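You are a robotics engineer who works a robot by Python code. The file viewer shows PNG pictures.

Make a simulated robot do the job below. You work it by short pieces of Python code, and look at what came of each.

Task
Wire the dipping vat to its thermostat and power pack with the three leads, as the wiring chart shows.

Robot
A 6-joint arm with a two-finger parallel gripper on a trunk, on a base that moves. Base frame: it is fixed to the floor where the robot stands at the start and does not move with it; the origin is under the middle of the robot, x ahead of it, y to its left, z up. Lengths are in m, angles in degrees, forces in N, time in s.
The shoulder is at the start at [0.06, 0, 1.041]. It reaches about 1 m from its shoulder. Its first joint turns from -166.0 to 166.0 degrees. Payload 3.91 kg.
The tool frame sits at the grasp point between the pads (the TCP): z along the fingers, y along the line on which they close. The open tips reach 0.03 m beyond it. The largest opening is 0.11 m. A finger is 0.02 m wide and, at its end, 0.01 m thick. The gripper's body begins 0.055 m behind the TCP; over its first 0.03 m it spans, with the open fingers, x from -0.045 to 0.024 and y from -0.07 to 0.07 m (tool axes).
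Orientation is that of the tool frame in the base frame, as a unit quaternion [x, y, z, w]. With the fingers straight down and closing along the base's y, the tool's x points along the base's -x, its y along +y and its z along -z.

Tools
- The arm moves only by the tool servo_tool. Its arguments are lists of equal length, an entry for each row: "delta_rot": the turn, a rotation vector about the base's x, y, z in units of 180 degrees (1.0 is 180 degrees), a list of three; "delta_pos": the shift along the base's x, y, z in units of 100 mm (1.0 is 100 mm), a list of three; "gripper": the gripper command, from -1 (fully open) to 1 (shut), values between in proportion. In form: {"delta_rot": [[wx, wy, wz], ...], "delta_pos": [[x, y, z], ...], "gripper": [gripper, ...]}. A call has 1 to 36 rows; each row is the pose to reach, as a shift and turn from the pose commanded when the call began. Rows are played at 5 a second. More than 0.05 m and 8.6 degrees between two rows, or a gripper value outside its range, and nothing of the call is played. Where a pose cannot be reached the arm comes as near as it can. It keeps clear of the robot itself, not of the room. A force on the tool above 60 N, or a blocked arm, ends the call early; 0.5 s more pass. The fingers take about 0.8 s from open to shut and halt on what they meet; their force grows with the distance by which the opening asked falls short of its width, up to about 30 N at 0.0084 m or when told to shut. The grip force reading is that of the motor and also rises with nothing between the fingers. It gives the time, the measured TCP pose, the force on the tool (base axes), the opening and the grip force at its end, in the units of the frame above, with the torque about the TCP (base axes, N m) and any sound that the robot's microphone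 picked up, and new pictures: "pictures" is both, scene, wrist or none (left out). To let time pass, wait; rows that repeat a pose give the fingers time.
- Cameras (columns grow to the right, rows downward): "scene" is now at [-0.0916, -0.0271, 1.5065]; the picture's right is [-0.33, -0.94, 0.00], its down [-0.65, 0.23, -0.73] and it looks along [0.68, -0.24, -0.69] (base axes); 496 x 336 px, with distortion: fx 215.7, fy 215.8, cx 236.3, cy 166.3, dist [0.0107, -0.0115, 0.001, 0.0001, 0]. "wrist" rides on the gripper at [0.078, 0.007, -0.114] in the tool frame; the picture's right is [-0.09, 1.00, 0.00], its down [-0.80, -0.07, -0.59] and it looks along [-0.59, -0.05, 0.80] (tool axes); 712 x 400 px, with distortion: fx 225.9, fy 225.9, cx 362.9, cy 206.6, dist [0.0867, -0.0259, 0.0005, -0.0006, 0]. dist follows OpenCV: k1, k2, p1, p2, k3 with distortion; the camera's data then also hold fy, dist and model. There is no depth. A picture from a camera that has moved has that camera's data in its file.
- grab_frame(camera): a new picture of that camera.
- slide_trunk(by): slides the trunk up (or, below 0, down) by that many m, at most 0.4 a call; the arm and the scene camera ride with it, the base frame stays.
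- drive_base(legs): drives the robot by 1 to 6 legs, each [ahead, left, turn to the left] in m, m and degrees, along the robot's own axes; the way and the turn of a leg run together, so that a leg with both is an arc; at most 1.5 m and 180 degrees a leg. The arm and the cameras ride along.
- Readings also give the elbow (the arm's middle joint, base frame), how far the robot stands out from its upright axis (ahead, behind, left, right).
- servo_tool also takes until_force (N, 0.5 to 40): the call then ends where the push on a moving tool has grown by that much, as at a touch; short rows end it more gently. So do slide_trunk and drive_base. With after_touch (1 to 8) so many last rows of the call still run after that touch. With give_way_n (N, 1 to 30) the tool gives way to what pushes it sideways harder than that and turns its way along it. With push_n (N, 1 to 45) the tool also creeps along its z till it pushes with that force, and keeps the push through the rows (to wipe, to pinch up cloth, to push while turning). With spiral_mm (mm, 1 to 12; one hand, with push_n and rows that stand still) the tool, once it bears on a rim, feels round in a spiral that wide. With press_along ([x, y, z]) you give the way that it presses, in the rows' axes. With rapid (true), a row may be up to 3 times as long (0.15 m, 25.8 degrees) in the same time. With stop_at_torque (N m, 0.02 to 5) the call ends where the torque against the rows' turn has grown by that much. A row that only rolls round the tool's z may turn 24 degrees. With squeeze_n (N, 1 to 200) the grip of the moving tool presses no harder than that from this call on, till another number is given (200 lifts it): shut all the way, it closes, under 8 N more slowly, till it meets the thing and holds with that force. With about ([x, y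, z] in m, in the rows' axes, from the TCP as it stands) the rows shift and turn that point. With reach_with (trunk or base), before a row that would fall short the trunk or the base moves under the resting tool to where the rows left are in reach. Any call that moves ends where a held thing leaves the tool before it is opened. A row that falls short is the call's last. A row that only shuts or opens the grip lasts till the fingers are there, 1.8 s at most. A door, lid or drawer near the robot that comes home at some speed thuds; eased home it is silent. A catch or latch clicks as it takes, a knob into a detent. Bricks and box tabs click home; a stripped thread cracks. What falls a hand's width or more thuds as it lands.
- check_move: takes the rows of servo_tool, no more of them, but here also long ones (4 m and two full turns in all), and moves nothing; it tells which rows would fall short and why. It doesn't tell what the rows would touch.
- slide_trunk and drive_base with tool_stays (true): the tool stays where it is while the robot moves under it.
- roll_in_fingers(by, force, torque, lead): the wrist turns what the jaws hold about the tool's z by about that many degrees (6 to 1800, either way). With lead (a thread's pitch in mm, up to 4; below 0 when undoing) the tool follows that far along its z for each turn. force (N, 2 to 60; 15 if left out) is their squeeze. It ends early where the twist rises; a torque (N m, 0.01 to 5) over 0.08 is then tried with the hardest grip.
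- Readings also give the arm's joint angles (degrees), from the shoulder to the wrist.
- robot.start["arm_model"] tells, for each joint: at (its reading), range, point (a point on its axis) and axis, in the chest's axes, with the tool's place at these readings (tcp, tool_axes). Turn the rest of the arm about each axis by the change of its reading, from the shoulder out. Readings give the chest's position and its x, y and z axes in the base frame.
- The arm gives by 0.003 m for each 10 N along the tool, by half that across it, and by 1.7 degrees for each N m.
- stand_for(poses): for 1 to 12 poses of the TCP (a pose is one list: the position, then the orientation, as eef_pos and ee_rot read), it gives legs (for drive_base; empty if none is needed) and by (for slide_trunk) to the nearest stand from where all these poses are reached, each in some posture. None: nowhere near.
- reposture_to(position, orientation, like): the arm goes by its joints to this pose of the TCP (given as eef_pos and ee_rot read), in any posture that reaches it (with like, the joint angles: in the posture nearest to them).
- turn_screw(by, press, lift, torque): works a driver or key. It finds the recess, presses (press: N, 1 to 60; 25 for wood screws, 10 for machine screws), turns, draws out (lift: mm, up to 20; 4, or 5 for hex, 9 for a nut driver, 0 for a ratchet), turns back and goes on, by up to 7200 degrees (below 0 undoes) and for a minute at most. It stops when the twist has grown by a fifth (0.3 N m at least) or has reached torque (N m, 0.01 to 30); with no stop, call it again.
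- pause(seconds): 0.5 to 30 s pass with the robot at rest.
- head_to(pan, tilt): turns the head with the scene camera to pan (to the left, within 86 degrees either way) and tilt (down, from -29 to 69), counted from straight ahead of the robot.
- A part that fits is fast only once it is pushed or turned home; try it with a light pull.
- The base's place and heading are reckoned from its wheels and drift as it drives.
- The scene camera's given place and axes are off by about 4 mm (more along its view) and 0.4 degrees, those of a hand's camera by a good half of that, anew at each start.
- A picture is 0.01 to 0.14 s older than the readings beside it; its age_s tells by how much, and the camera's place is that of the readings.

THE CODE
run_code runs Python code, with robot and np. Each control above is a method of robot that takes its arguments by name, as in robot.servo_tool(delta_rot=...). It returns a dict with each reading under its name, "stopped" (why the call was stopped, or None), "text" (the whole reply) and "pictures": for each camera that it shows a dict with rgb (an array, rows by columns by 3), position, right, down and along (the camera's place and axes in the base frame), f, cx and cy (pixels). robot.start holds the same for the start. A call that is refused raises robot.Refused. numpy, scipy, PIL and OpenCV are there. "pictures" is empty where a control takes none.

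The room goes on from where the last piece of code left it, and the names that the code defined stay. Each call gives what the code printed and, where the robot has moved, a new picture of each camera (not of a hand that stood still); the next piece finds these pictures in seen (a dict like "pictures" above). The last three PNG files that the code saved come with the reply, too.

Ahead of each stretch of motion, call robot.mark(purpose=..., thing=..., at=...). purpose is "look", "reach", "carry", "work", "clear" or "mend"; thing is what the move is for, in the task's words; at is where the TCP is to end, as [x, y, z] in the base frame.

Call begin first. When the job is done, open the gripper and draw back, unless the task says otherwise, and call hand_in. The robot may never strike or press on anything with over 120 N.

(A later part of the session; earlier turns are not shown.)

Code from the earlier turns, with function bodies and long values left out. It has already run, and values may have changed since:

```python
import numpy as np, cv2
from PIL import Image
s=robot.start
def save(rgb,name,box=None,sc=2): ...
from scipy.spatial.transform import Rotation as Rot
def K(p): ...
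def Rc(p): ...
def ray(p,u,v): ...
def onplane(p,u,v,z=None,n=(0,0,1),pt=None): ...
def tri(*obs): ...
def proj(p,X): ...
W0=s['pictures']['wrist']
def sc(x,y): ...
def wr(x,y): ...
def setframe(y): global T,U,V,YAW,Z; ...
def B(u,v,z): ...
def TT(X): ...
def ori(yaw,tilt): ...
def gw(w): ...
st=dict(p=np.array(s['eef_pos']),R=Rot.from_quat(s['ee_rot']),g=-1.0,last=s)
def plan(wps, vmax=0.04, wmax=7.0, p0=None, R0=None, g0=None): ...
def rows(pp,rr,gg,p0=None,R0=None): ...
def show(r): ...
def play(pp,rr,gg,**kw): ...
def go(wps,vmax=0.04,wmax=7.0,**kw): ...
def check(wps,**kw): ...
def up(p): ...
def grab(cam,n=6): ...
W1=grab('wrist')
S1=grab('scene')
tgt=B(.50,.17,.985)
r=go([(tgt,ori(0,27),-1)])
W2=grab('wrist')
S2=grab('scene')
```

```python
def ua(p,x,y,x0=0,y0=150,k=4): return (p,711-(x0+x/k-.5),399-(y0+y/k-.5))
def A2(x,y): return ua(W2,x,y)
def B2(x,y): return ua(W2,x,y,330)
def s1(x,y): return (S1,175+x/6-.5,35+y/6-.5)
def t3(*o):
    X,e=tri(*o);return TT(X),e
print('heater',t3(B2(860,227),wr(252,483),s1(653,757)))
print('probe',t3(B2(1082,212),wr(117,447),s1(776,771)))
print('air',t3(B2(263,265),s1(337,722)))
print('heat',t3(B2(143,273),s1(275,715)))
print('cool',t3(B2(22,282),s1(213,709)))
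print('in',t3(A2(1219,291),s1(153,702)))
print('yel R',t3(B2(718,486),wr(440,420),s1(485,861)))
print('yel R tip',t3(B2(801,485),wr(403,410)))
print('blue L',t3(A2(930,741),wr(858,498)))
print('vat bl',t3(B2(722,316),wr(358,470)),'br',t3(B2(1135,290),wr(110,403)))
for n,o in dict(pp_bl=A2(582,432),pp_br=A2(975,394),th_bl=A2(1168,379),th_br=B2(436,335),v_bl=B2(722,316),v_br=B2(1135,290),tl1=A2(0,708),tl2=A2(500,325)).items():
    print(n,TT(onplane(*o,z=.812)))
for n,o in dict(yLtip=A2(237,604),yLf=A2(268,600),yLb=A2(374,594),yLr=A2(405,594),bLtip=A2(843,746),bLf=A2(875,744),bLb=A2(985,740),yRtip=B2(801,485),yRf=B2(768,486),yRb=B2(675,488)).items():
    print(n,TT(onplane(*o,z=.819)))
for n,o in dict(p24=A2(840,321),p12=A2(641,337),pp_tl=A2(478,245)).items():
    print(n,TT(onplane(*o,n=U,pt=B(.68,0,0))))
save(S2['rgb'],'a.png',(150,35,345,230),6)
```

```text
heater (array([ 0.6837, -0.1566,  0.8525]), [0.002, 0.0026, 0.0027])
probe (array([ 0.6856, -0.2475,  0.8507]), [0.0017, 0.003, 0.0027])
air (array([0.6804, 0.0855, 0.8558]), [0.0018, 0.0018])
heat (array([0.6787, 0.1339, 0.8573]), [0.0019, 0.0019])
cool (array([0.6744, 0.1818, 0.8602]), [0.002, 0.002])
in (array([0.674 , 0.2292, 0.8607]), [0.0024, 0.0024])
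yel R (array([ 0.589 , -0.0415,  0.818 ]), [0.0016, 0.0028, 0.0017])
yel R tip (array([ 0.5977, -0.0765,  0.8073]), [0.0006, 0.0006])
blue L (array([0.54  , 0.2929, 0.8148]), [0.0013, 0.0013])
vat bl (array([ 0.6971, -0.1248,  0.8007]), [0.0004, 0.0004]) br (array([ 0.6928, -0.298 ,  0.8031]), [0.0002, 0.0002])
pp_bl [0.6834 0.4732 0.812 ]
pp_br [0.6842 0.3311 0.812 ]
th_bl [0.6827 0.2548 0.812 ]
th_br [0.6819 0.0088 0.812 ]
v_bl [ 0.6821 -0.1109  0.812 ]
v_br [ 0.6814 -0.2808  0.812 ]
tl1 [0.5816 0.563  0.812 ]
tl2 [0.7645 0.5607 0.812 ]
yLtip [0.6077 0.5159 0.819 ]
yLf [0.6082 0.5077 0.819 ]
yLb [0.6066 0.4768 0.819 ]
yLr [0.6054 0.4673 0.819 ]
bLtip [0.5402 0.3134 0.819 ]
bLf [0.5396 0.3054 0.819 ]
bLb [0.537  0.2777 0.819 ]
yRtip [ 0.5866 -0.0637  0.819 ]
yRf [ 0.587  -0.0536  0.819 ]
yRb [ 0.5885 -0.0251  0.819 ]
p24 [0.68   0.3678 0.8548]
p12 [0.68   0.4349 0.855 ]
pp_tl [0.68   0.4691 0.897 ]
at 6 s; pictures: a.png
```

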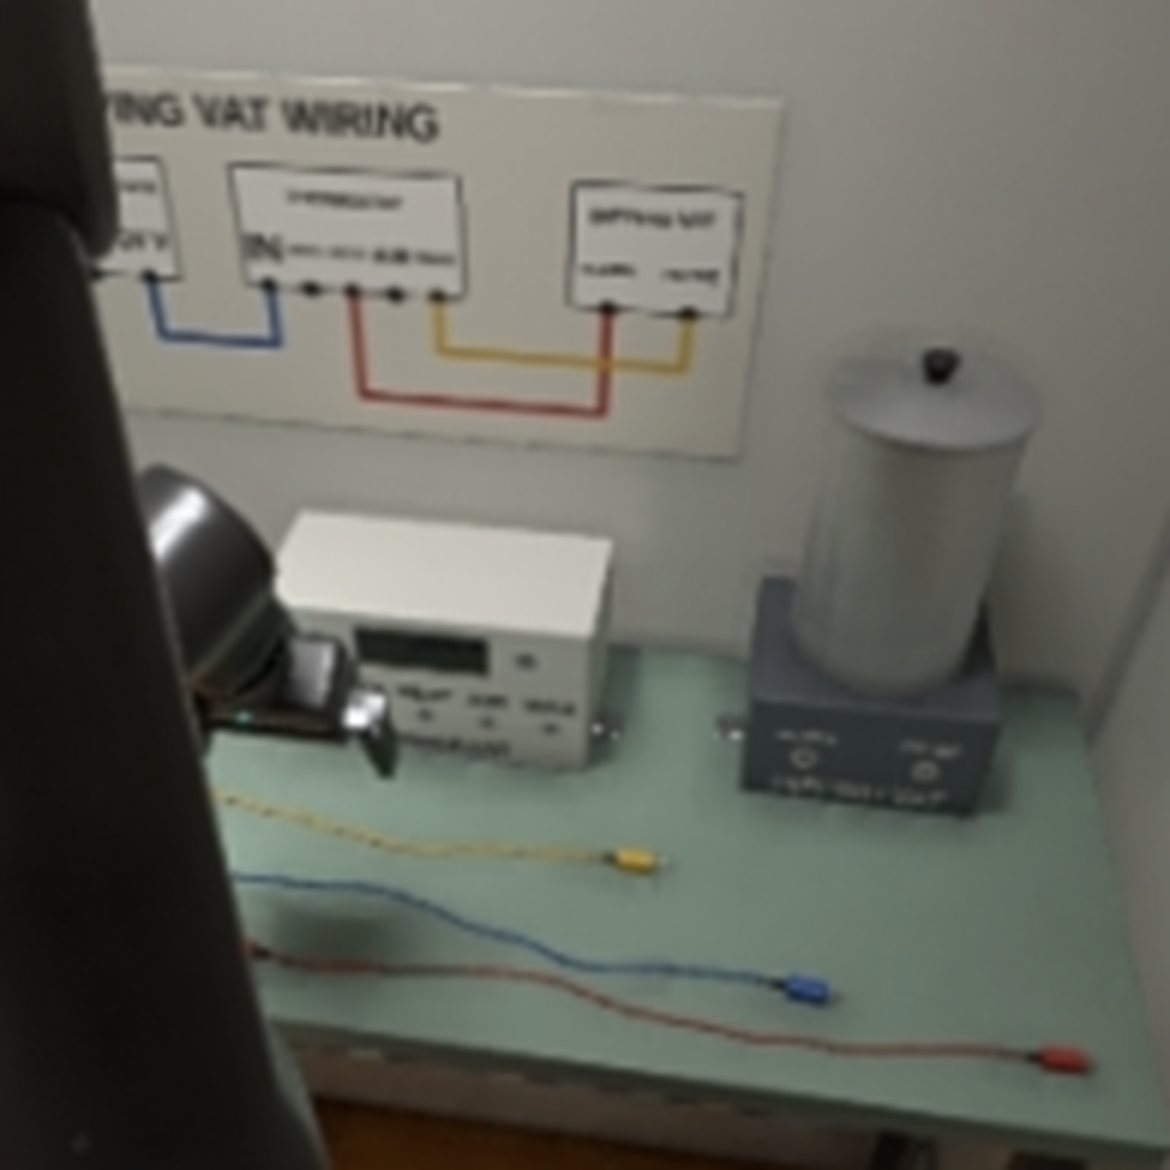

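```python
def toolcam(p,r):
    R=Rot.from_quat(r['ee_rot']).as_matrix();q=dict(p)
    q['position']=(np.array(p['position'])-r['eef_pos'])@R
    for k in('right','down','along'): q[k]=np.array(p[k])@R
    return q
C=toolcam(W2,st['last']);print({k:C[k] for k in('position','right','down','along')})
for x in(0.024,0.02,0.03):
  print('x',x)
  for n,uv in dict(r1=(184,243),r2=(540,225),r3=(152,292),r4=(567,273),c1=(170,262),c2=(557,243),b1=(150,306),b2=(585,288),b3=(80,398),b4=(660,398)).items():
    print('  ',n,onplane(C,*uv,n=(1,0,0),pt=(x,0,0)))
im=cv2.resize(W2['rgb'],None,fx=3,fy=3,interpolation=cv2.INTER_CUBIC)
im=(255*(im/255.)**0.6).astype(np.uint8)
for sg in(-1,1):
    for x in(-.01,.01):
        for y in(.055,.065):
            for z in(0.03,0.0):
                u,v=proj(C,[x,sg*y,z])[0];cv2.circle(im,(int(u*3+1),int(v*3+1)),2,(255,0,0),-1)
Image.fromarray(im[400:950,400:1800]).save('a.png')
```

```text
{'position': array([ 0.077 ,  0.0082, -0.1156]), 'right': array([-0.0876,  0.9962,  0.0011]), 'down': array([-0.802 , -0.0701, -0.5932]), 'along': array([-0.5907, -0.0529,  0.8051])}
x 0.024
   r1 [ 0.024  -0.0589 -0.0572]
   r2 [ 0.024   0.0592 -0.0596]
   r3 [ 0.024  -0.0553 -0.0763]
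   r4 [ 0.024   0.0549 -0.0774]
   c1 [ 0.024  -0.0578 -0.0656]
   c2 [ 0.024   0.0591 -0.0673]
   b1 [ 0.024  -0.0525 -0.0805]
   b2 [ 0.024   0.0558 -0.0816]
   b3 [ 0.024  -0.0519 -0.0997]
   b4 [ 0.024   0.0527 -0.1023]
x 0.02
   r1 [ 0.02   -0.064  -0.0528]
   r2 [ 0.02    0.0631 -0.0553]
   r3 [ 0.02   -0.06   -0.0733]
   r4 [ 0.02    0.0584 -0.0745]
   c1 [ 0.02   -0.0628 -0.0618]
   c2 [ 0.02    0.0629 -0.0637]
   b1 [ 0.02   -0.0571 -0.0779]
   b2 [ 0.02    0.0594 -0.0791]
   b3 [ 0.02   -0.0565 -0.0985]
   b4 [ 0.02    0.0561 -0.1013]
x 0.03
   r1 [ 0.03   -0.0513 -0.0638]
   r2 [ 0.03    0.0535 -0.0659]
   r3 [ 0.03   -0.0481 -0.0807]
   r4 [ 0.03    0.0496 -0.0817]
   c1 [ 0.03   -0.0504 -0.0712]
   c2 [ 0.03    0.0533 -0.0728]
   b1 [ 0.03   -0.0456 -0.0845]
   b2 [ 0.03    0.0504 -0.0855]
   b3 [ 0.03   -0.0451 -0.1015]
   b4 [ 0.03    0.0477 -0.1038]
at 6 s; pictures: a.png
```

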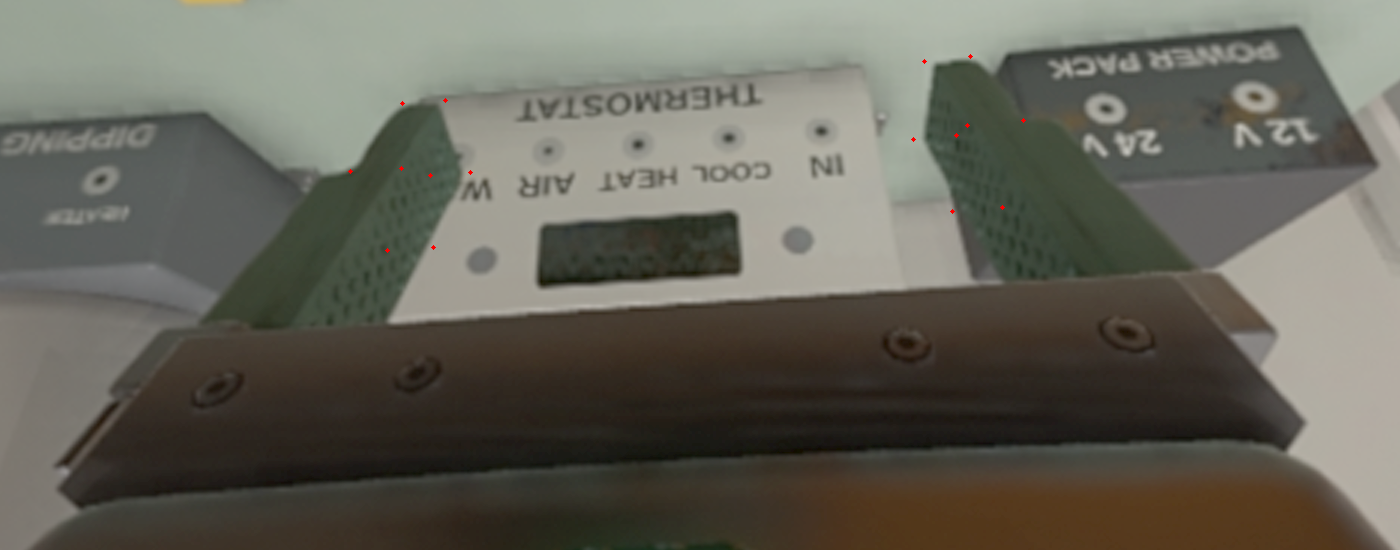

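```python
TILT=25;ZT=0.812
def fdir(yaw): a=np.radians(yaw);return U*np.cos(a)+V*np.sin(a)
def graspP(u,v,yaw,h=0.033,back=0.014): return B(u,v,ZT+h)-back*fdir(yaw)
yaw=87
tgt=graspP(.607,.492,yaw)+Z*0.045-fdir(yaw)*0.01
wps=[(B(.57,.39,.955),ori(62,TILT),gw(.055)),(tgt,ori(yaw,TILT),gw(.04))]
check(wps)
robot.mark(purpose='reach',thing='yellow lead, left plug',at=tgt.tolist())
r=go(wps)
W3=grab('wrist');S3=grab('scene')
save(up(W3),'a.png',(250,170,450,330),6)
```

```text
15 rows
every row is in reach
t 10.2 stopped None | uvz [0.6082 0.4678 0.8909] err mm [ 2.4181 -0.2246  0.9   ] rot err 0.48 | F uvz [-0.3 -1.   0. ] tq [ 0.01 -0.03  0.02] w 0.0451 gf 0.0 | q [-8.6, 61.0, 0.0, 52.7, 24.0, 52.2, -61.9]
    joints allow a turn about the tool's z of [230.0, -110.0]
at 10 s; pictures: scene, wrist, a.png
```

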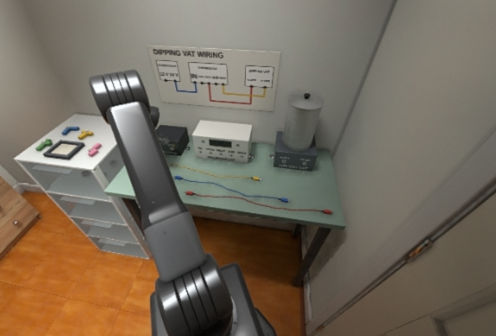

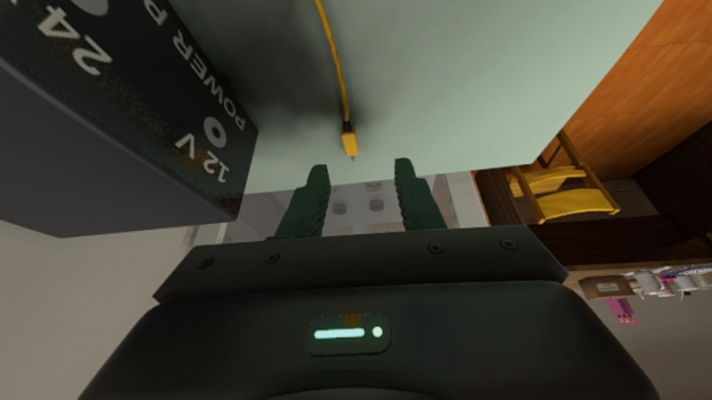

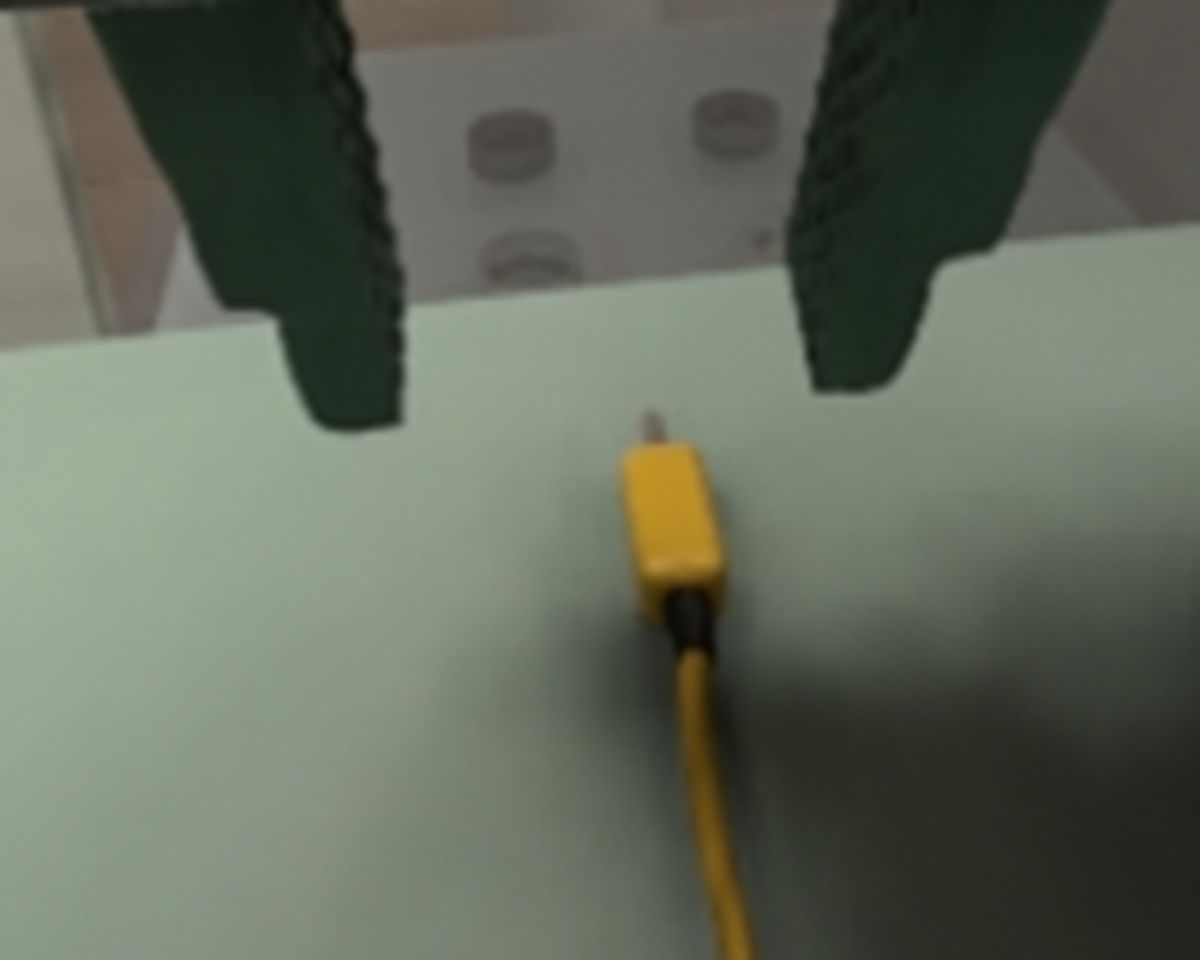

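```python
from PIL import ImageDraw
def crops(items,name,half=14,k=12,cols=4,gam=0.7):
    # items: (label,pic,u,v): crop around (u,v), with a cross at (u,v) and ticks each 2 px
    n=len(items);rws=(n+cols-1)//cols;Wd=2*half*k
    out=Image.new('RGB',(Wd*min(cols,n),Wd*rws))
    for i,(lab,p,u,v) in enumerate(items):
        M=np.array([[k,0,Wd/2-k*u],[0,k,Wd/2-k*v]],float)
        c=cv2.warpAffine(p['rgb'],M,(Wd,Wd),flags=cv2.INTER_CUBIC).astype(float)
        c=(255*np.clip(c/max(c.max(),1),0,1)**gam).astype(np.uint8);c=Image.fromarray(c);d=ImageDraw.Draw(c)
        h=Wd/2
        d.line([h-6,h,h+6,h],fill=(255,0,0));d.line([h,h-6,h,h+6],fill=(255,0,0));d.text((3,3),f'{lab} {u:.1f},{v:.1f}',fill=(255,0,255));d.rectangle([0,0,Wd-1,Wd-1],outline=(0,0,0))
        out.paste(c,((i%cols)*Wd,(i//cols)*Wd))
    out.save(name)
def U3(x,y,p=None): return ua(W3 if p is None else p,x,y,250,170,6)
feat=dict(
 p12=[A2(641,337),(W3,215,131)],
 ppbl=[A2(582,432),(W3,258,130)],
 pptl=[A2(478,245),(W3,236,220)],
 tcorner=[wr(1168,497),(W3,533,163)],
 ytip=[A2(237,604),U3(651,410)],
 heater=[B2(860,227),wr(252,483)],
 probe=[B2(1082,212),wr(117,447)],
 chy=[wr(173,936),(W1,304,167)],
 chr=[wr(266,950),(W1,331,165)],
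 vbl=[B2(722,316),wr(358,470)],
)
crops([(k,*o) for k,v in feat.items() for o in v],'a.png',half=12,k=12,cols=5)
for k,v in feat.items(): print(k,t3(*v))
```

```text
p12 (array([0.6952, 0.4455, 0.8455]), [0.0019, 0.0019])
ppbl (array([0.6991, 0.4865, 0.7997]), [0.0016, 0.0016])
pptl (array([0.7086, 0.4967, 0.8819]), [0.0004, 0.0004])
tcorner (array([0.4268, 0.5761, 0.8007]), [0.0024, 0.0024])
ytip (array([0.6231, 0.5377, 0.8028]), [0.001, 0.001])
heater (array([ 0.6953, -0.1685,  0.8429]), [0.0001, 0.0001])
probe (array([ 0.6949, -0.2594,  0.8427]), [0.0006, 0.0006])
chy (array([ 0.8501, -0.0348,  1.1091]), [0.0014, 0.0014])
chr (array([0.8523, 0.0213, 1.1085]), [0.001, 0.001])
vbl (array([ 0.6971, -0.1248,  0.8007]), [0.0004, 0.0004])
at 10 s; pictures: a.png
```

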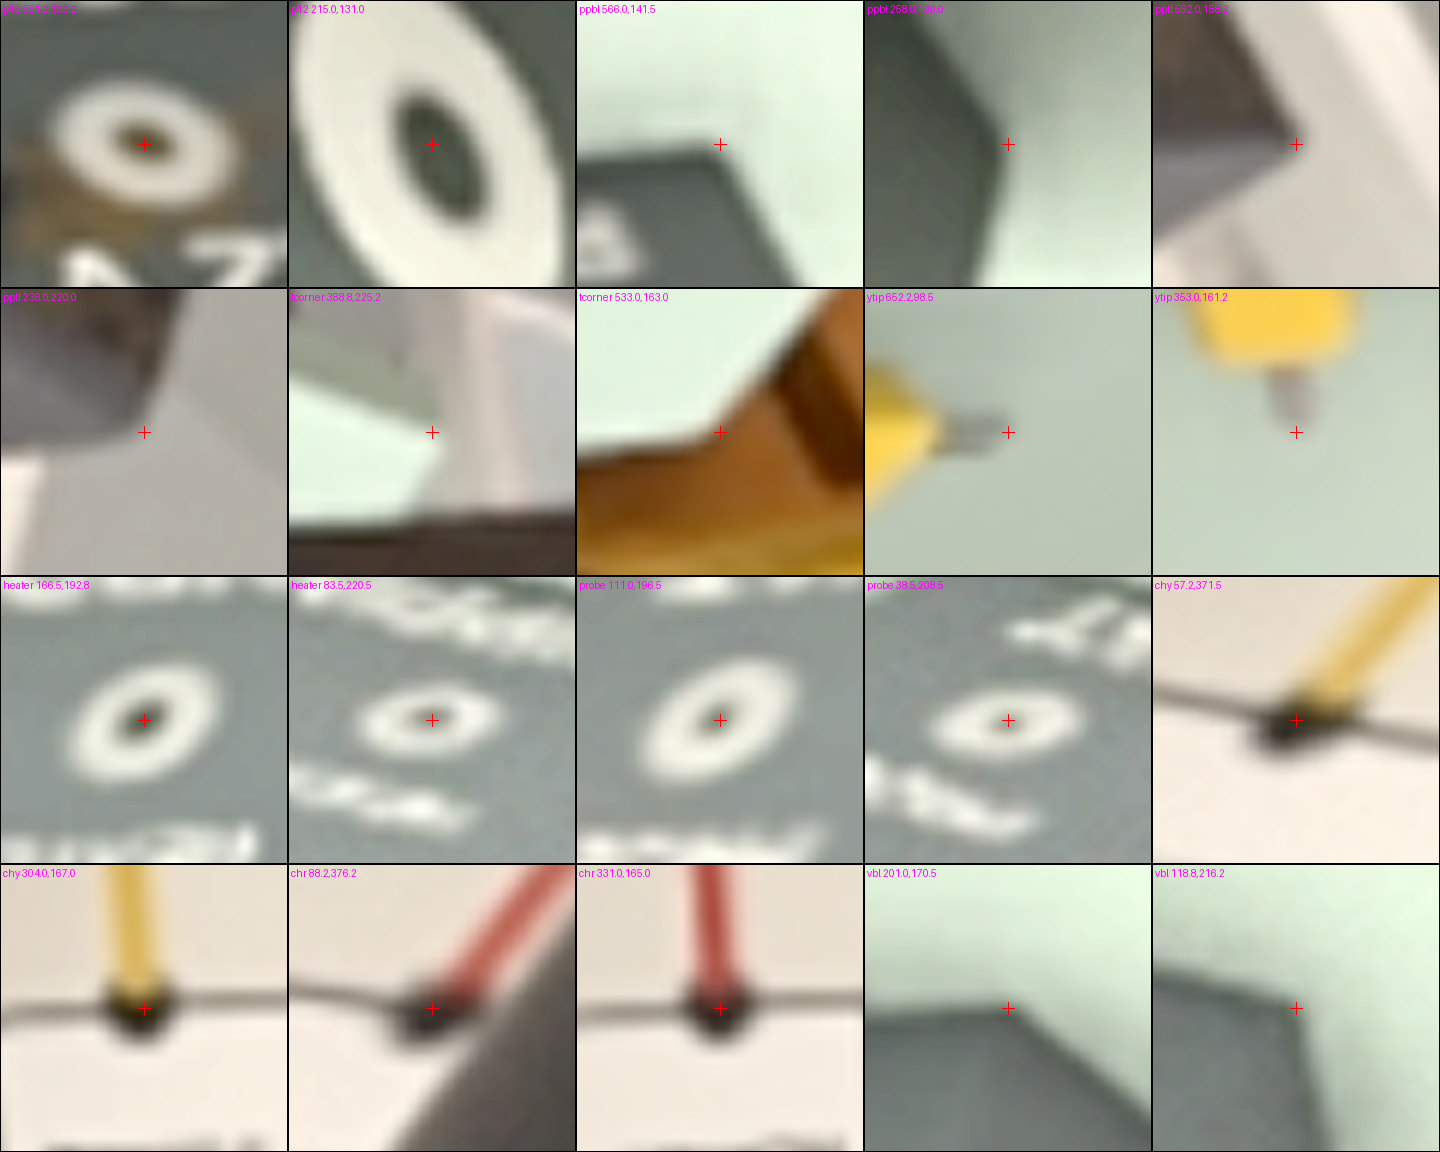

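```python
from scipy.optimize import least_squares
def s3(x,y): return (S3,150+x/6-.5,35+y/6-.5)
feat=dict(
 p12=[A2(641,337),(W3,215.7,132.0)],
 ppbl=[(W2,565.6,141.7),(W3,258.2,129.8)],
 pptl=[(W2,592.6,188.3),(W3,235.8,220.8)],
 tcorner=[(W0,390.2,225.6),(W3,532.2,163.5)],
 heater=[(W2,166.5,193.0),(W0,83.3,220.5),s1(653,757)],
 probe=[(W2,110.9,196.5),(W0,38.4,208.7),s1(776,771)],
 chy=[(W0,57.0,371.9),(W1,303.6,167.1),s1(538,314)],
 chr=[(W0,88.0,376.5),(W1,330.9,165.0),s1(457,308)],
 vbl=[(W2,201.3,170.4),(W0,119,216.2)],
 air=[B2(263,265),s1(337,722)],heat=[B2(143,273),s1(275,715)],cool=[B2(22,282),s1(213,709)],IN=[A2(1219,291),s1(153,702)],
)
def adj(p,m,e=None):
    R=Rc(p);u_,_,vt=np.linalg.svd(R);R=u_@vt
    pos=np.array(p['position'])+R@m[:3];R=R@Rot.from_rotvec(m[3:6]).as_matrix()
    if e is not None: pos=pos+e[:3];R=Rot.from_rotvec(e[3:]).as_matrix()@R
    q=dict(p);q.update(position=pos,right=R[:,0],down=R[:,1],along=R[:,2]);return q
def iswrist(p): return p['rgb'].shape[1]>600
CAL=dict(w=np.zeros(6),s=np.zeros(6))
def BA(feat,extra=None,sp=0.0006,sr=0.08,verbose=True):
    names=list(feat);pics=[]
    for v in feat.values():
        for o in v:
            if iswrist(o[0]) and not any(o[0] is q for q in pics): pics.append(o[0])
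    X0=np.array([tri(*feat[n])[0] for n in names]);npic=len(pics)
    def un(x): return x[:6],x[6:12],x[12:12+6*npic].reshape(-1,6),x[12+6*npic:].reshape(-1,3)
    def res(x):
        mw,ms,E,X=un(x);out=[mw[:3]/.0025,mw[3:]/np.radians(.25),ms[:3]/np.array([.004,.004,.008]),ms[3:]/np.radians(.4),(E[:,:3]/sp).ravel(),(E[:,3:]/np.radians(sr)).ravel()]
        ap={id(p):adj(p,mw,E[i]) for i,p in enumerate(pics)}
        for n,Xi in zip(names,X):
            for p,u,v in feat[n]:
                if id(p) not in ap: ap[id(p)]=adj(p,ms)
                out.append((proj(ap[id(p)],Xi)[0]-(u,v))/0.35)
        if extra: out.append(np.array(extra(dict(zip(names,X)),mw)))
        return np.concatenate(out)
    sol=least_squares(res,np.concatenate([np.zeros(12+6*npic),X0.ravel()]),x_scale=1e-3)
    mw,ms,E,X=un(sol.x);cov=np.linalg.inv(sol.jac.T@sol.jac);sd=np.sqrt(np.diag(cov))
    CAL.update(w=mw,s=ms)
    if verbose:
        print('cost',2*sol.cost,'dof',len(sol.fun)-len(sol.x));print('wrist mm',mw[:3]*1e3,'+-',sd[:3]*1e3,'deg',np.degrees(mw[3:]));print('scene mm',ms[:3]*1e3,'deg',np.degrees(ms[3:]))
        for i,n in enumerate(names): print(n,TT(X[i]),'sd',sd[12+6*npic+3*i:][:3]*1e3)
    return dict(zip(names,X))
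def ex(X,mw): return [(X['ppbl'][2]-X['vbl'][2])/.001,(X['tcorner'][2]-X['vbl'][2])/.001,(X['heater'][2]-X['probe'][2])/.0003]
F=BA(feat,ex)
def cal(p): return adj(p,CAL['w'] if iswrist(p) else CAL['s'])
```

```text
cost 8.3405786342443 dof 24
wrist mm [0.8491 1.3284 1.6596] +- [1.5211 2.0477 1.2362] deg [-0.147   0.0696 -0.0159]
scene mm [ 1.5444 -0.1682  3.5484] deg [-0.0094  0.2008  0.168 ]
p12 [0.6937 0.4457 0.8483] sd [2.9037 1.2053 3.1678]
ppbl [0.6959 0.484  0.8046] sd [1.9743 1.2405 2.9467]
pptl [0.6981 0.4866 0.8898] sd [4.2075 1.7109 2.9936]
tcorner [0.4272 0.5809 0.8034] sd [1.4136 1.641  2.8337]
heater [ 0.6934 -0.1618  0.8471] sd [1.974  3.1206 2.7422]
probe [ 0.693  -0.2514  0.8471] sd [1.9171 3.4859 2.7372]
chy [ 0.8656 -0.0381  1.1087] sd [4.6892 4.8112 2.4805]
chr [0.8636 0.0207 1.109 ] sd [4.8702 4.2638 2.5112]
vbl [ 0.6958 -0.1191  0.8041] sd [1.8432 3.1229 2.8907]
air [0.6926 0.0828 0.8481] sd [4.5695 4.0461 4.312 ]
heat [0.6931 0.1325 0.8481] sd [6.1236 4.1891 5.1787]
cool [0.6914 0.1822 0.8492] sd [8.6067 4.2983 6.5799]
IN [0.6929 0.2318 0.8483] sd [12.6672  4.2285  8.8496]
at 10 s; pictures: none, as the robot has not moved
```

```python
ZT=0.804
def opc(o,z): return TT(onplane(cal(o[0]),o[1],o[2],z=z))
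for n,o in dict(fl=U3(622,447),fr=U3(698,442),rl=U3(638,574),rr=U3(726,566)).items(): print(n,opc(o,ZT+.012))
for n,o in dict(bl=U3(645,620),br=U3(722,613)).items(): print(n,opc(o,ZT))
print('tip',opc(U3(651,412),ZT+.007),opc(A2(237,604),ZT+.006))
def boxpts(c,yaw,L=.028,Wd=.011,H=.012,pin=.012):
    f=fdir(yaw);l=np.cross(Z,f)
    P=[c+f*a*L/2+l*b*Wd/2+Z*d*H/2 for a in(-1,1) for b in(-1,1) for d in(-1,1)]
    E=[(i,j) for i in range(8) for j in range(i) if bin(i^j).count('1')==1]
    P+=[c+f*L/2,c+f*(L/2+pin)];E.append((8,9));return np.array(P),E
def overlay(items,name,half=30,k=10,gam=0.8):
    out=Image.new('RGB',(2*half*k*len(items),2*half*k))
    for i,(p,(P,E)) in enumerate(items):
        uv=proj(cal(p),P);u,v=uv.mean(0);Wd=2*half*k
        M=np.array([[-k,0,Wd/2+k*u],[0,-k,Wd/2+k*v]],float)
        c=cv2.warpAffine(p['rgb'],M,(Wd,Wd),flags=cv2.INTER_CUBIC).astype(float)
        c=Image.fromarray((255*np.clip(c/c.max(),0,1)**gam).astype(np.uint8));d=ImageDraw.Draw(c);q=uv@M[:,:2].T+M[:,2]
        for a,b in E: d.line([*q[a],*q[b]],fill=(255,0,255))
        out.paste(c,(i*Wd,0))
    out.save(name)
bx=boxpts(B(.6165,.5085,ZT+.006),88)
overlay([(W3,bx),(W2,bx)],'a.png')
```

```text
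fl [0.6143 0.5164 0.816 ]
fr [0.6263 0.5154 0.816 ]
rl [0.6126 0.4902 0.816 ]
rr [0.6251 0.4896 0.816 ]
bl [0.6138 0.4928 0.804 ]
br [0.6251 0.4922 0.804 ]
tip [0.621  0.5297 0.811 ] [0.6201 0.5316 0.81  ]
at 10 s; pictures: a.png
```

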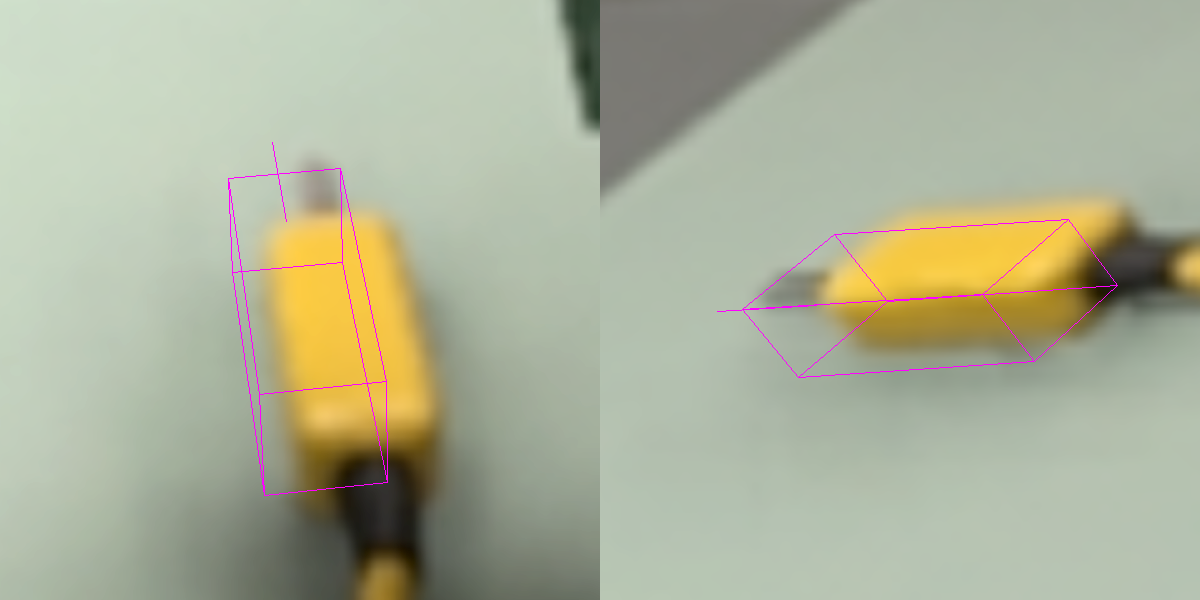

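```python
bx=boxpts(B(.6197,.5038,ZT+.0055),87,L=.026,Wd=.012,H=.011,pin=.013)
overlay([(W3,bx),(W2,bx)],'a.png')
# finger tips as seen, in the tool frame, with the corrected camera
def camtool(p,pos,R):
    q=dict(p);M=R.as_matrix();q['position']=(np.array(p['position'])-pos)@M
    for k in('right','down','along'): q[k]=np.array(p[k])@M
    return q
for nm,p in(('raw',W3),('cal',cal(W3))):
    Ct=camtool(p,st['p'],st['R']);print(nm,Ct['position'],Ct['along'])
    for o in(U3(403,425),U3(813,391)):
        print(onplane(Ct,o[1],o[2],n=(0,0,1),pt=(0,0,.03)))
print(robot.grab_frame(camera='wrist').keys())
```

```text
raw [ 0.077   0.0044 -0.1153] [-0.5897 -0.0468  0.8062]
[0.0096 0.0211 0.03  ]
[ 0.0095 -0.0265  0.03  ]
cal [ 0.0749  0.0051 -0.1147] [-0.5919 -0.0458  0.8047]
[0.0072 0.0219 0.03  ]
[ 0.0072 -0.0256  0.03  ]
dict_keys(['stopped', 'text', 'taken', 'pictures'])
at 10 s; pictures: a.png
```

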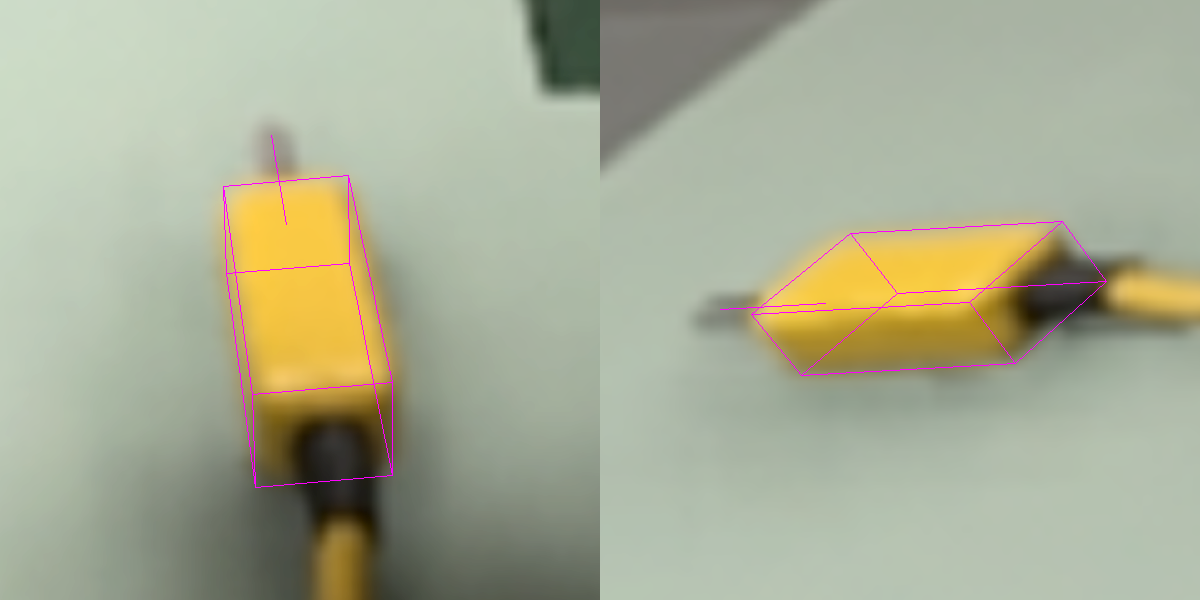

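```python
st['p']=st['p']+B(.0019,0,.0006)
CT=np.array([0.078,0.007,-0.114])
def camtcp(p,R=None):
    R=st['R'] if R is None else R
    return np.array(p['position'])-R.apply(CT)
print('cam tcp err',TT(camtcp(W3)-st['p'])*1e3)
yaw=87
g=graspP(.6197,.5038,yaw,h=0.0306,back=0.012)
robot.mark(purpose='reach',thing='yellow lead, left plug',at=g.tolist())
r=go([(g+Z*0.025-fdir(yaw)*0.003,ori(yaw,TILT),gw(.03)),(g+Z*0.007,ori(yaw,TILT),gw(.028))],vmax=0.015)
def line(d,step,g=None):
    n=int(np.ceil(np.linalg.norm(d)/step));t=np.arange(1,n+1)/n
    return st['p']+np.outer(t,d),Rot.concatenate([st['R']]*n),np.full(n,st['g'] if g is None else g)
r=play(*line(-Z*0.013,0.0012),until_force=2.5)
W4=grab('wrist');print('cam tcp',TT(camtcp(W4)))
save(up(W4),'a.png',(290,170,410,290),8)
```

```text
cam tcp err [0.6794 0.2059 0.9451]
t 12.3 stopped None | uvz [0.6188 0.4916 0.8412] err mm [-0.2973 -0.185  -0.4   ] rot err 0.32 | F uvz [-0.6 -1.4  1.2] tq [ 0.04  0.   -0.01] w 0.0286 gf 0.1 | q [-9.6, 67.6, 0.0, 47.6, 24.2, 50.3, -61.2]
    joints allow a turn about the tool's z of [230.0, -110.0]
t: 15.0
eef_pos: [0.779, 0.1264, 0.832]
ee_rot: [-0.47, 0.856, 0.105, 0.187]
force: [0.2, 0.1, 0.4]
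ft_torque: [-0.02, -0.01, -0.03]
gripper_width: 0.0282
grasp_force: 0.3
joint angles: [-9.6, 68.4, 0.0, 47.5, 24.4, 49.6, -61.5]
elbow: [0.4342, 0.0628, 1.2462]
joints allow a turn about the tool's z of: [230.0, -110.0]
trunk travel left (down, up): [-0.456, 0.084]
robot x, y, heading: [0.0014, -0.0026, -0.3]
stands out: [0.827, 0.28, 0.28, 0.28]
chest position: [0.0018, 0.0007, 1.042]
chest axes: [[1.0, 0.0, -0.002], [0.0, 1.0, -0.0003], [0.002, 0.0003, 1.0]]
head pan, tilt: [-19.5, 43.4]
stopped in row 11: the force on the tool changed by as much as was asked; the commanded pose now lies on the row's line, as far along as the tool got
t 15.0 stopped stopped in row 11: the force on the tool changed by as much as was asked; the commanded pose now lies on the row's line, as far along as the tool got | uvz [0.6179 0.4909 0.832 ] err mm [0. 0. 0.] rot err 0.0 | F uvz [0.1 0.2 0.4] tq [-0.01 -0.02 -0.03] w 0.0282 gf 0.3 | q [-9.6, 68.4, 0.0, 47.5, 24.4, 49.6, -61.5]
    joints allow a turn about the tool's z of [230.0, -110.0]
    stopped in row 11 the force on the tool changed by as much as was asked; the commanded pose now lies on the row's line, as far along as the tool got
cam tcp [0.6183 0.4915 0.8322]
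at 15 s; pictures: scene, wrist, a.png
```

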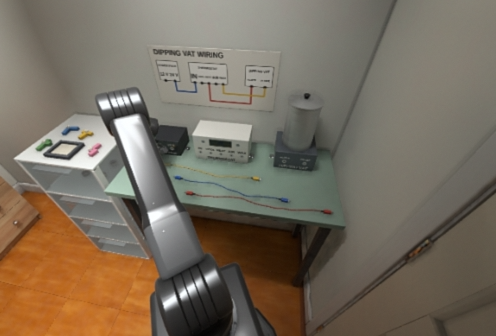

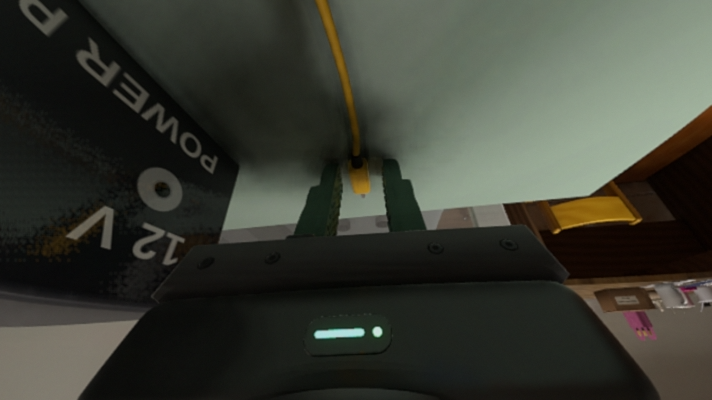

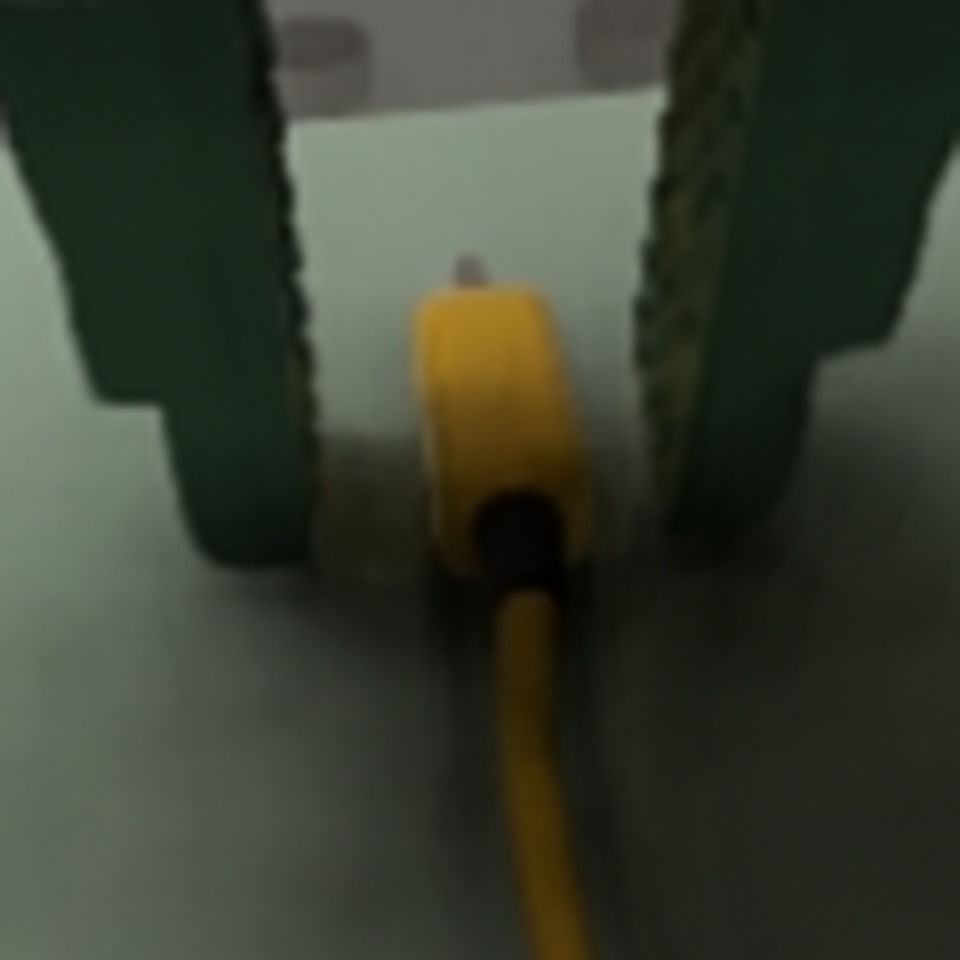

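```python
st['p']=np.array([*g[:2],0.8321]);st['R']=ori(yaw,TILT)
def play(pp,rr,gg,quiet=False,**kw):
    r=None
    for i in range(0,len(pp),36):
        a,b,c=pp[i:i+36],rr[i:i+36],gg[i:i+36];p0=st['p'].copy()
        r=robot.servo_tool(**rows(a,b,c),**kw);st['last']=r
        if r['stopped']:
            import re
            m=re.search(r'row (\d+)',r['stopped']);j=int(m.group(1))-1 if m else len(a)-1
            q0=p0 if j==0 else a[j-1];d=a[j]-q0;e=np.array(r['eef_pos'])
            if np.linalg.norm(d)>1e-6: d=d/np.linalg.norm(d);e=q0+d*((e-q0)@d)
            st.update(p=e,R=b[j],g=float(c[j]));break
        st.update(p=a[-1].copy(),R=b[len(b)-1],g=float(c[-1]))
    show(r);return r
def show(r):
    p=np.array(r['eef_pos']);R=Rot.from_quat(r['ee_rot'])
    print('t',r['t'],'stopped',r['stopped'],'| uvz',TT(p),'err mm',(TT(p-st['p'])*1000).round(1),'rot err',round(np.degrees((R*st['R'].inv()).magnitude()),2),'| F uvz',TT(r['force']).round(1),'tq',TT(r['ft_torque']).round(2),'w',r['gripper_width'],'gf',r['grasp_force'],'| q',r['joint angles'])
    for k in r:
        if k not in s and k!='pictures' and not k.startswith('joints allow') and not k.startswith('stopped'): print('   ',k,r[k])
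def hold(n,g,d=np.zeros(3)): return np.tile(st['p']+d,(n,1)),Rot.concatenate([st['R']]*n),np.full(n,g)
r=play(*hold(3,1.0,Z*0.0007))
W5=grab('wrist');print('cam tcp',TT(camtcp(W5)));print(r['text'])
save(up(W5),'a.png',(290,170,410,290),8)
crops([('p12',W4,161,189),('ppbl',W4,240,163),('tc',W4,590,196),('p12',W5,161,189)],'b.png',half=30,k=6)
```

```text
t 16.2 stopped None | uvz [0.6179 0.4931 0.8322] err mm [-1.1  1.3 -0.6] rot err 0.36 | F uvz [-1.   0.4  0.7] tq [ 0.03  0.02 -0.01] w 0.0118 gf 29.9 | q [-9.7, 68.4, 0.0, 47.4, 24.3, 49.7, -61.4]
    mean force [-0.2, 0.7, 0.44]
cam tcp [0.6181 0.4936 0.8335]
t: 16.2
eef_pos: [0.7801, 0.1283, 0.8322]
ee_rot: [-0.47, 0.856, 0.105, 0.187]
force: [-0.7, 0.8, 0.7]
mean force: [-0.2, 0.7, 0.44]
ft_torque: [0.04, 0.0, -0.01]
gripper_width: 0.0118
grasp_force: 29.9
joint angles: [-9.7, 68.4, 0.0, 47.4, 24.3, 49.7, -61.4]
elbow: [0.4342, 0.0628, 1.2462]
joints allow a turn about the tool's z of: [230.0, -110.0]
trunk travel left (down, up): [-0.456, 0.084]
robot x, y, heading: [0.0014, -0.0026, -0.3]
stands out: [0.827, 0.28, 0.28, 0.28]
chest position: [0.0019, 0.0008, 1.0421]
chest axes: [[1.0, 0.0, -0.0021], [0.0, 1.0, -0.0004], [0.0021, 0.0004, 1.0]]
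head pan, tilt: [-19.5, 43.4]
at 16 s; pictures: scene, wrist, a.png, b.png
```

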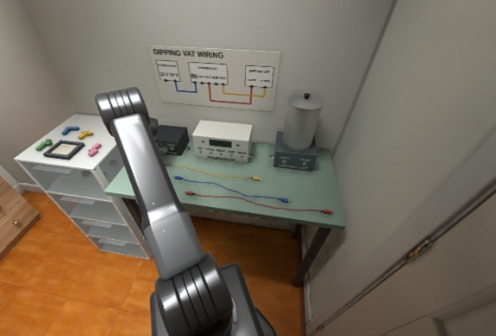

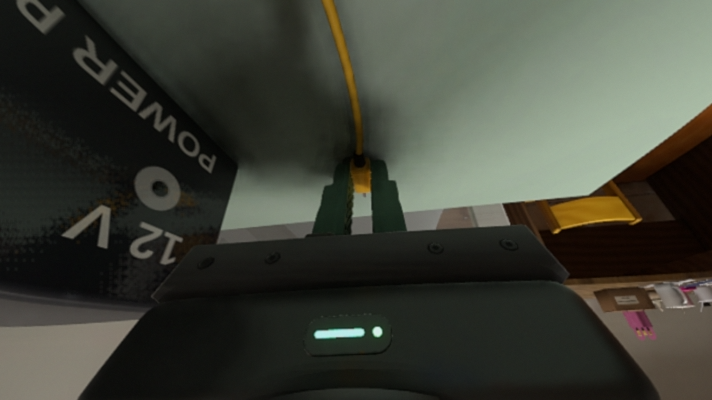

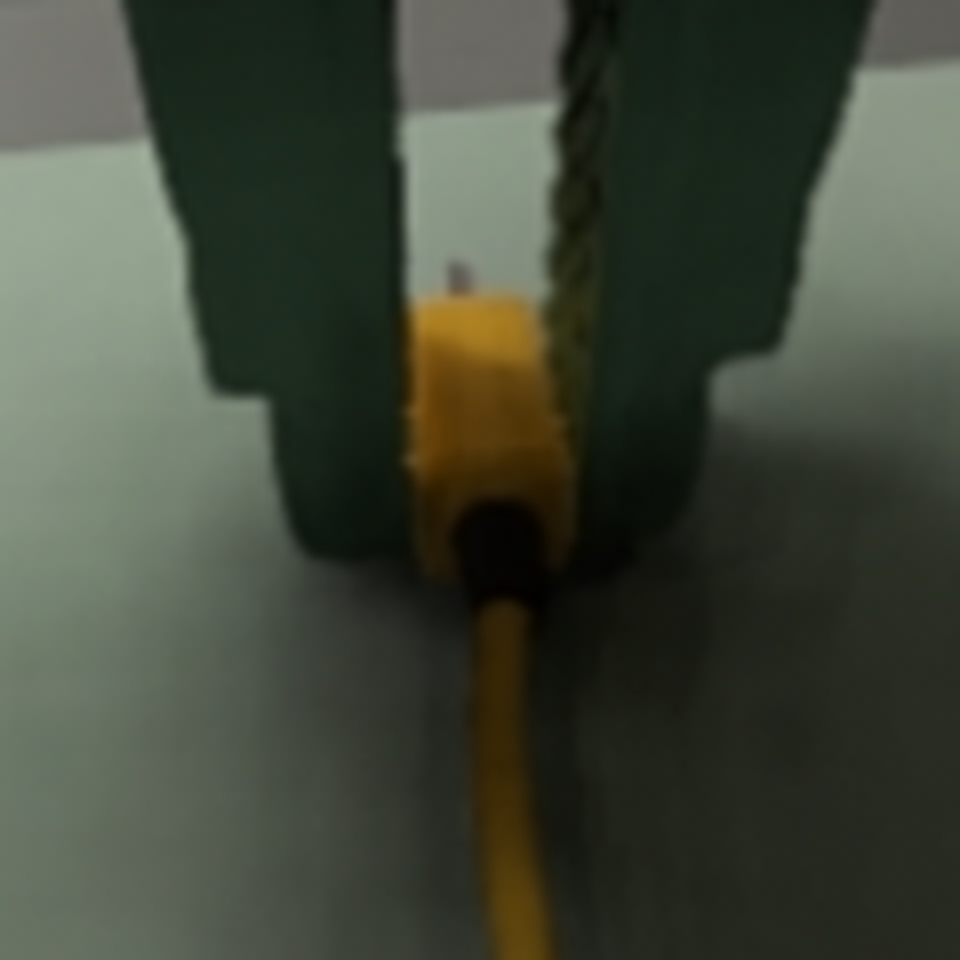

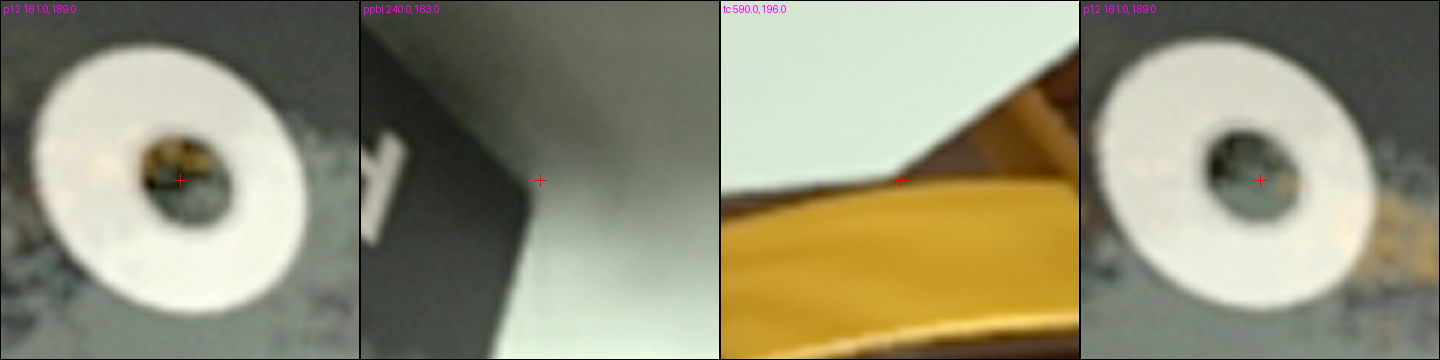

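```python
feat['p12']+= [(W4,162.0,189.2),(W5,159.8,188.5)]
feat['ppbl']+=[(W4,238.6,164.8)]
feat['tcorner']+=[(W4,589.5,195.7)]
def ex(X,mw):
    o=[(X['ppbl'][2]-X['vbl'][2])/.001,(X['tcorner'][2]-X['vbl'][2])/.001,(X['heater'][2]-X['probe'][2])/.0003,(X['tcorner'][2]-.8015)/.001]
    for k in('air','cool','IN'): o+=[(X[k][2]-X['heat'][2])/.0003,((X[k]-X['heat'])@U)/.0006]
    o+=[((X['heater']-X['heat'])@U)/.002,((X['p12']-X['heat'])@U)/.002]
    return o
F=BA(feat,ex)
ZT=0.8015
def U5(x,y,p): return ua(p,x,y,290,170,8)
for n,o in dict(fl=U5(412,300,W5),fr=U5(540,294,W5)).items(): print(n,opc(o,ZT+.012))
print('tip',opc(U5(458,268,W5),ZT+.007))
bx=boxpts(B(.6195,.506,ZT+.006),87,L=.026,Wd=.012,H=.012,pin=.014)
overlay([(W5,bx),(W4,bx),(W3,bx)],'a.png',half=25,k=9)
```

```text
cost 13.031896027897574 dof 41
wrist mm [0.9292 0.069  2.3791] +- [1.3366 1.1011 0.7973] deg [-0.158   0.0641 -0.0655]
scene mm [ 1.6261 -0.0138  3.8721] deg [-0.036   0.2207  0.1454]
p12 [0.6942 0.4463 0.8463] sd [1.7867 0.972  1.3109]
ppbl [0.6963 0.4842 0.8029] sd [1.7797 1.0581 1.4298]
pptl [0.698  0.4866 0.8885] sd [4.0463 1.5635 2.0419]
tcorner [0.4269 0.5808 0.8018] sd [1.2499 1.4586 0.931 ]
heater [ 0.6942 -0.1623  0.8457] sd [1.417  2.5315 1.7373]
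probe [ 0.6939 -0.2521  0.8457] sd [1.4847 2.7566 1.7409]
chy [ 0.8666 -0.0383  1.1075] sd [3.5509 3.8128 1.6559]
chr [0.8646 0.0205 1.1078] sd [3.6732 3.373  1.6287]
vbl [ 0.6968 -0.1197  0.8025] sd [1.4711 2.5275 1.2646]
air [0.6941 0.0826 0.8462] sd [1.6703 1.9749 1.6506]
heat [0.6941 0.1325 0.8462] sd [1.7221 1.7685 1.6373]
cool [0.6941 0.1824 0.8462] sd [1.896  1.6163 1.6495]
IN [0.6941 0.2321 0.8462] sd [2.0179 1.4556 1.6486]
fl [0.6141 0.5182 0.8135]
fr [0.6259 0.5169 0.8135]
tip [0.6199 0.5311 0.8085]
at 16 s; pictures: a.png
```

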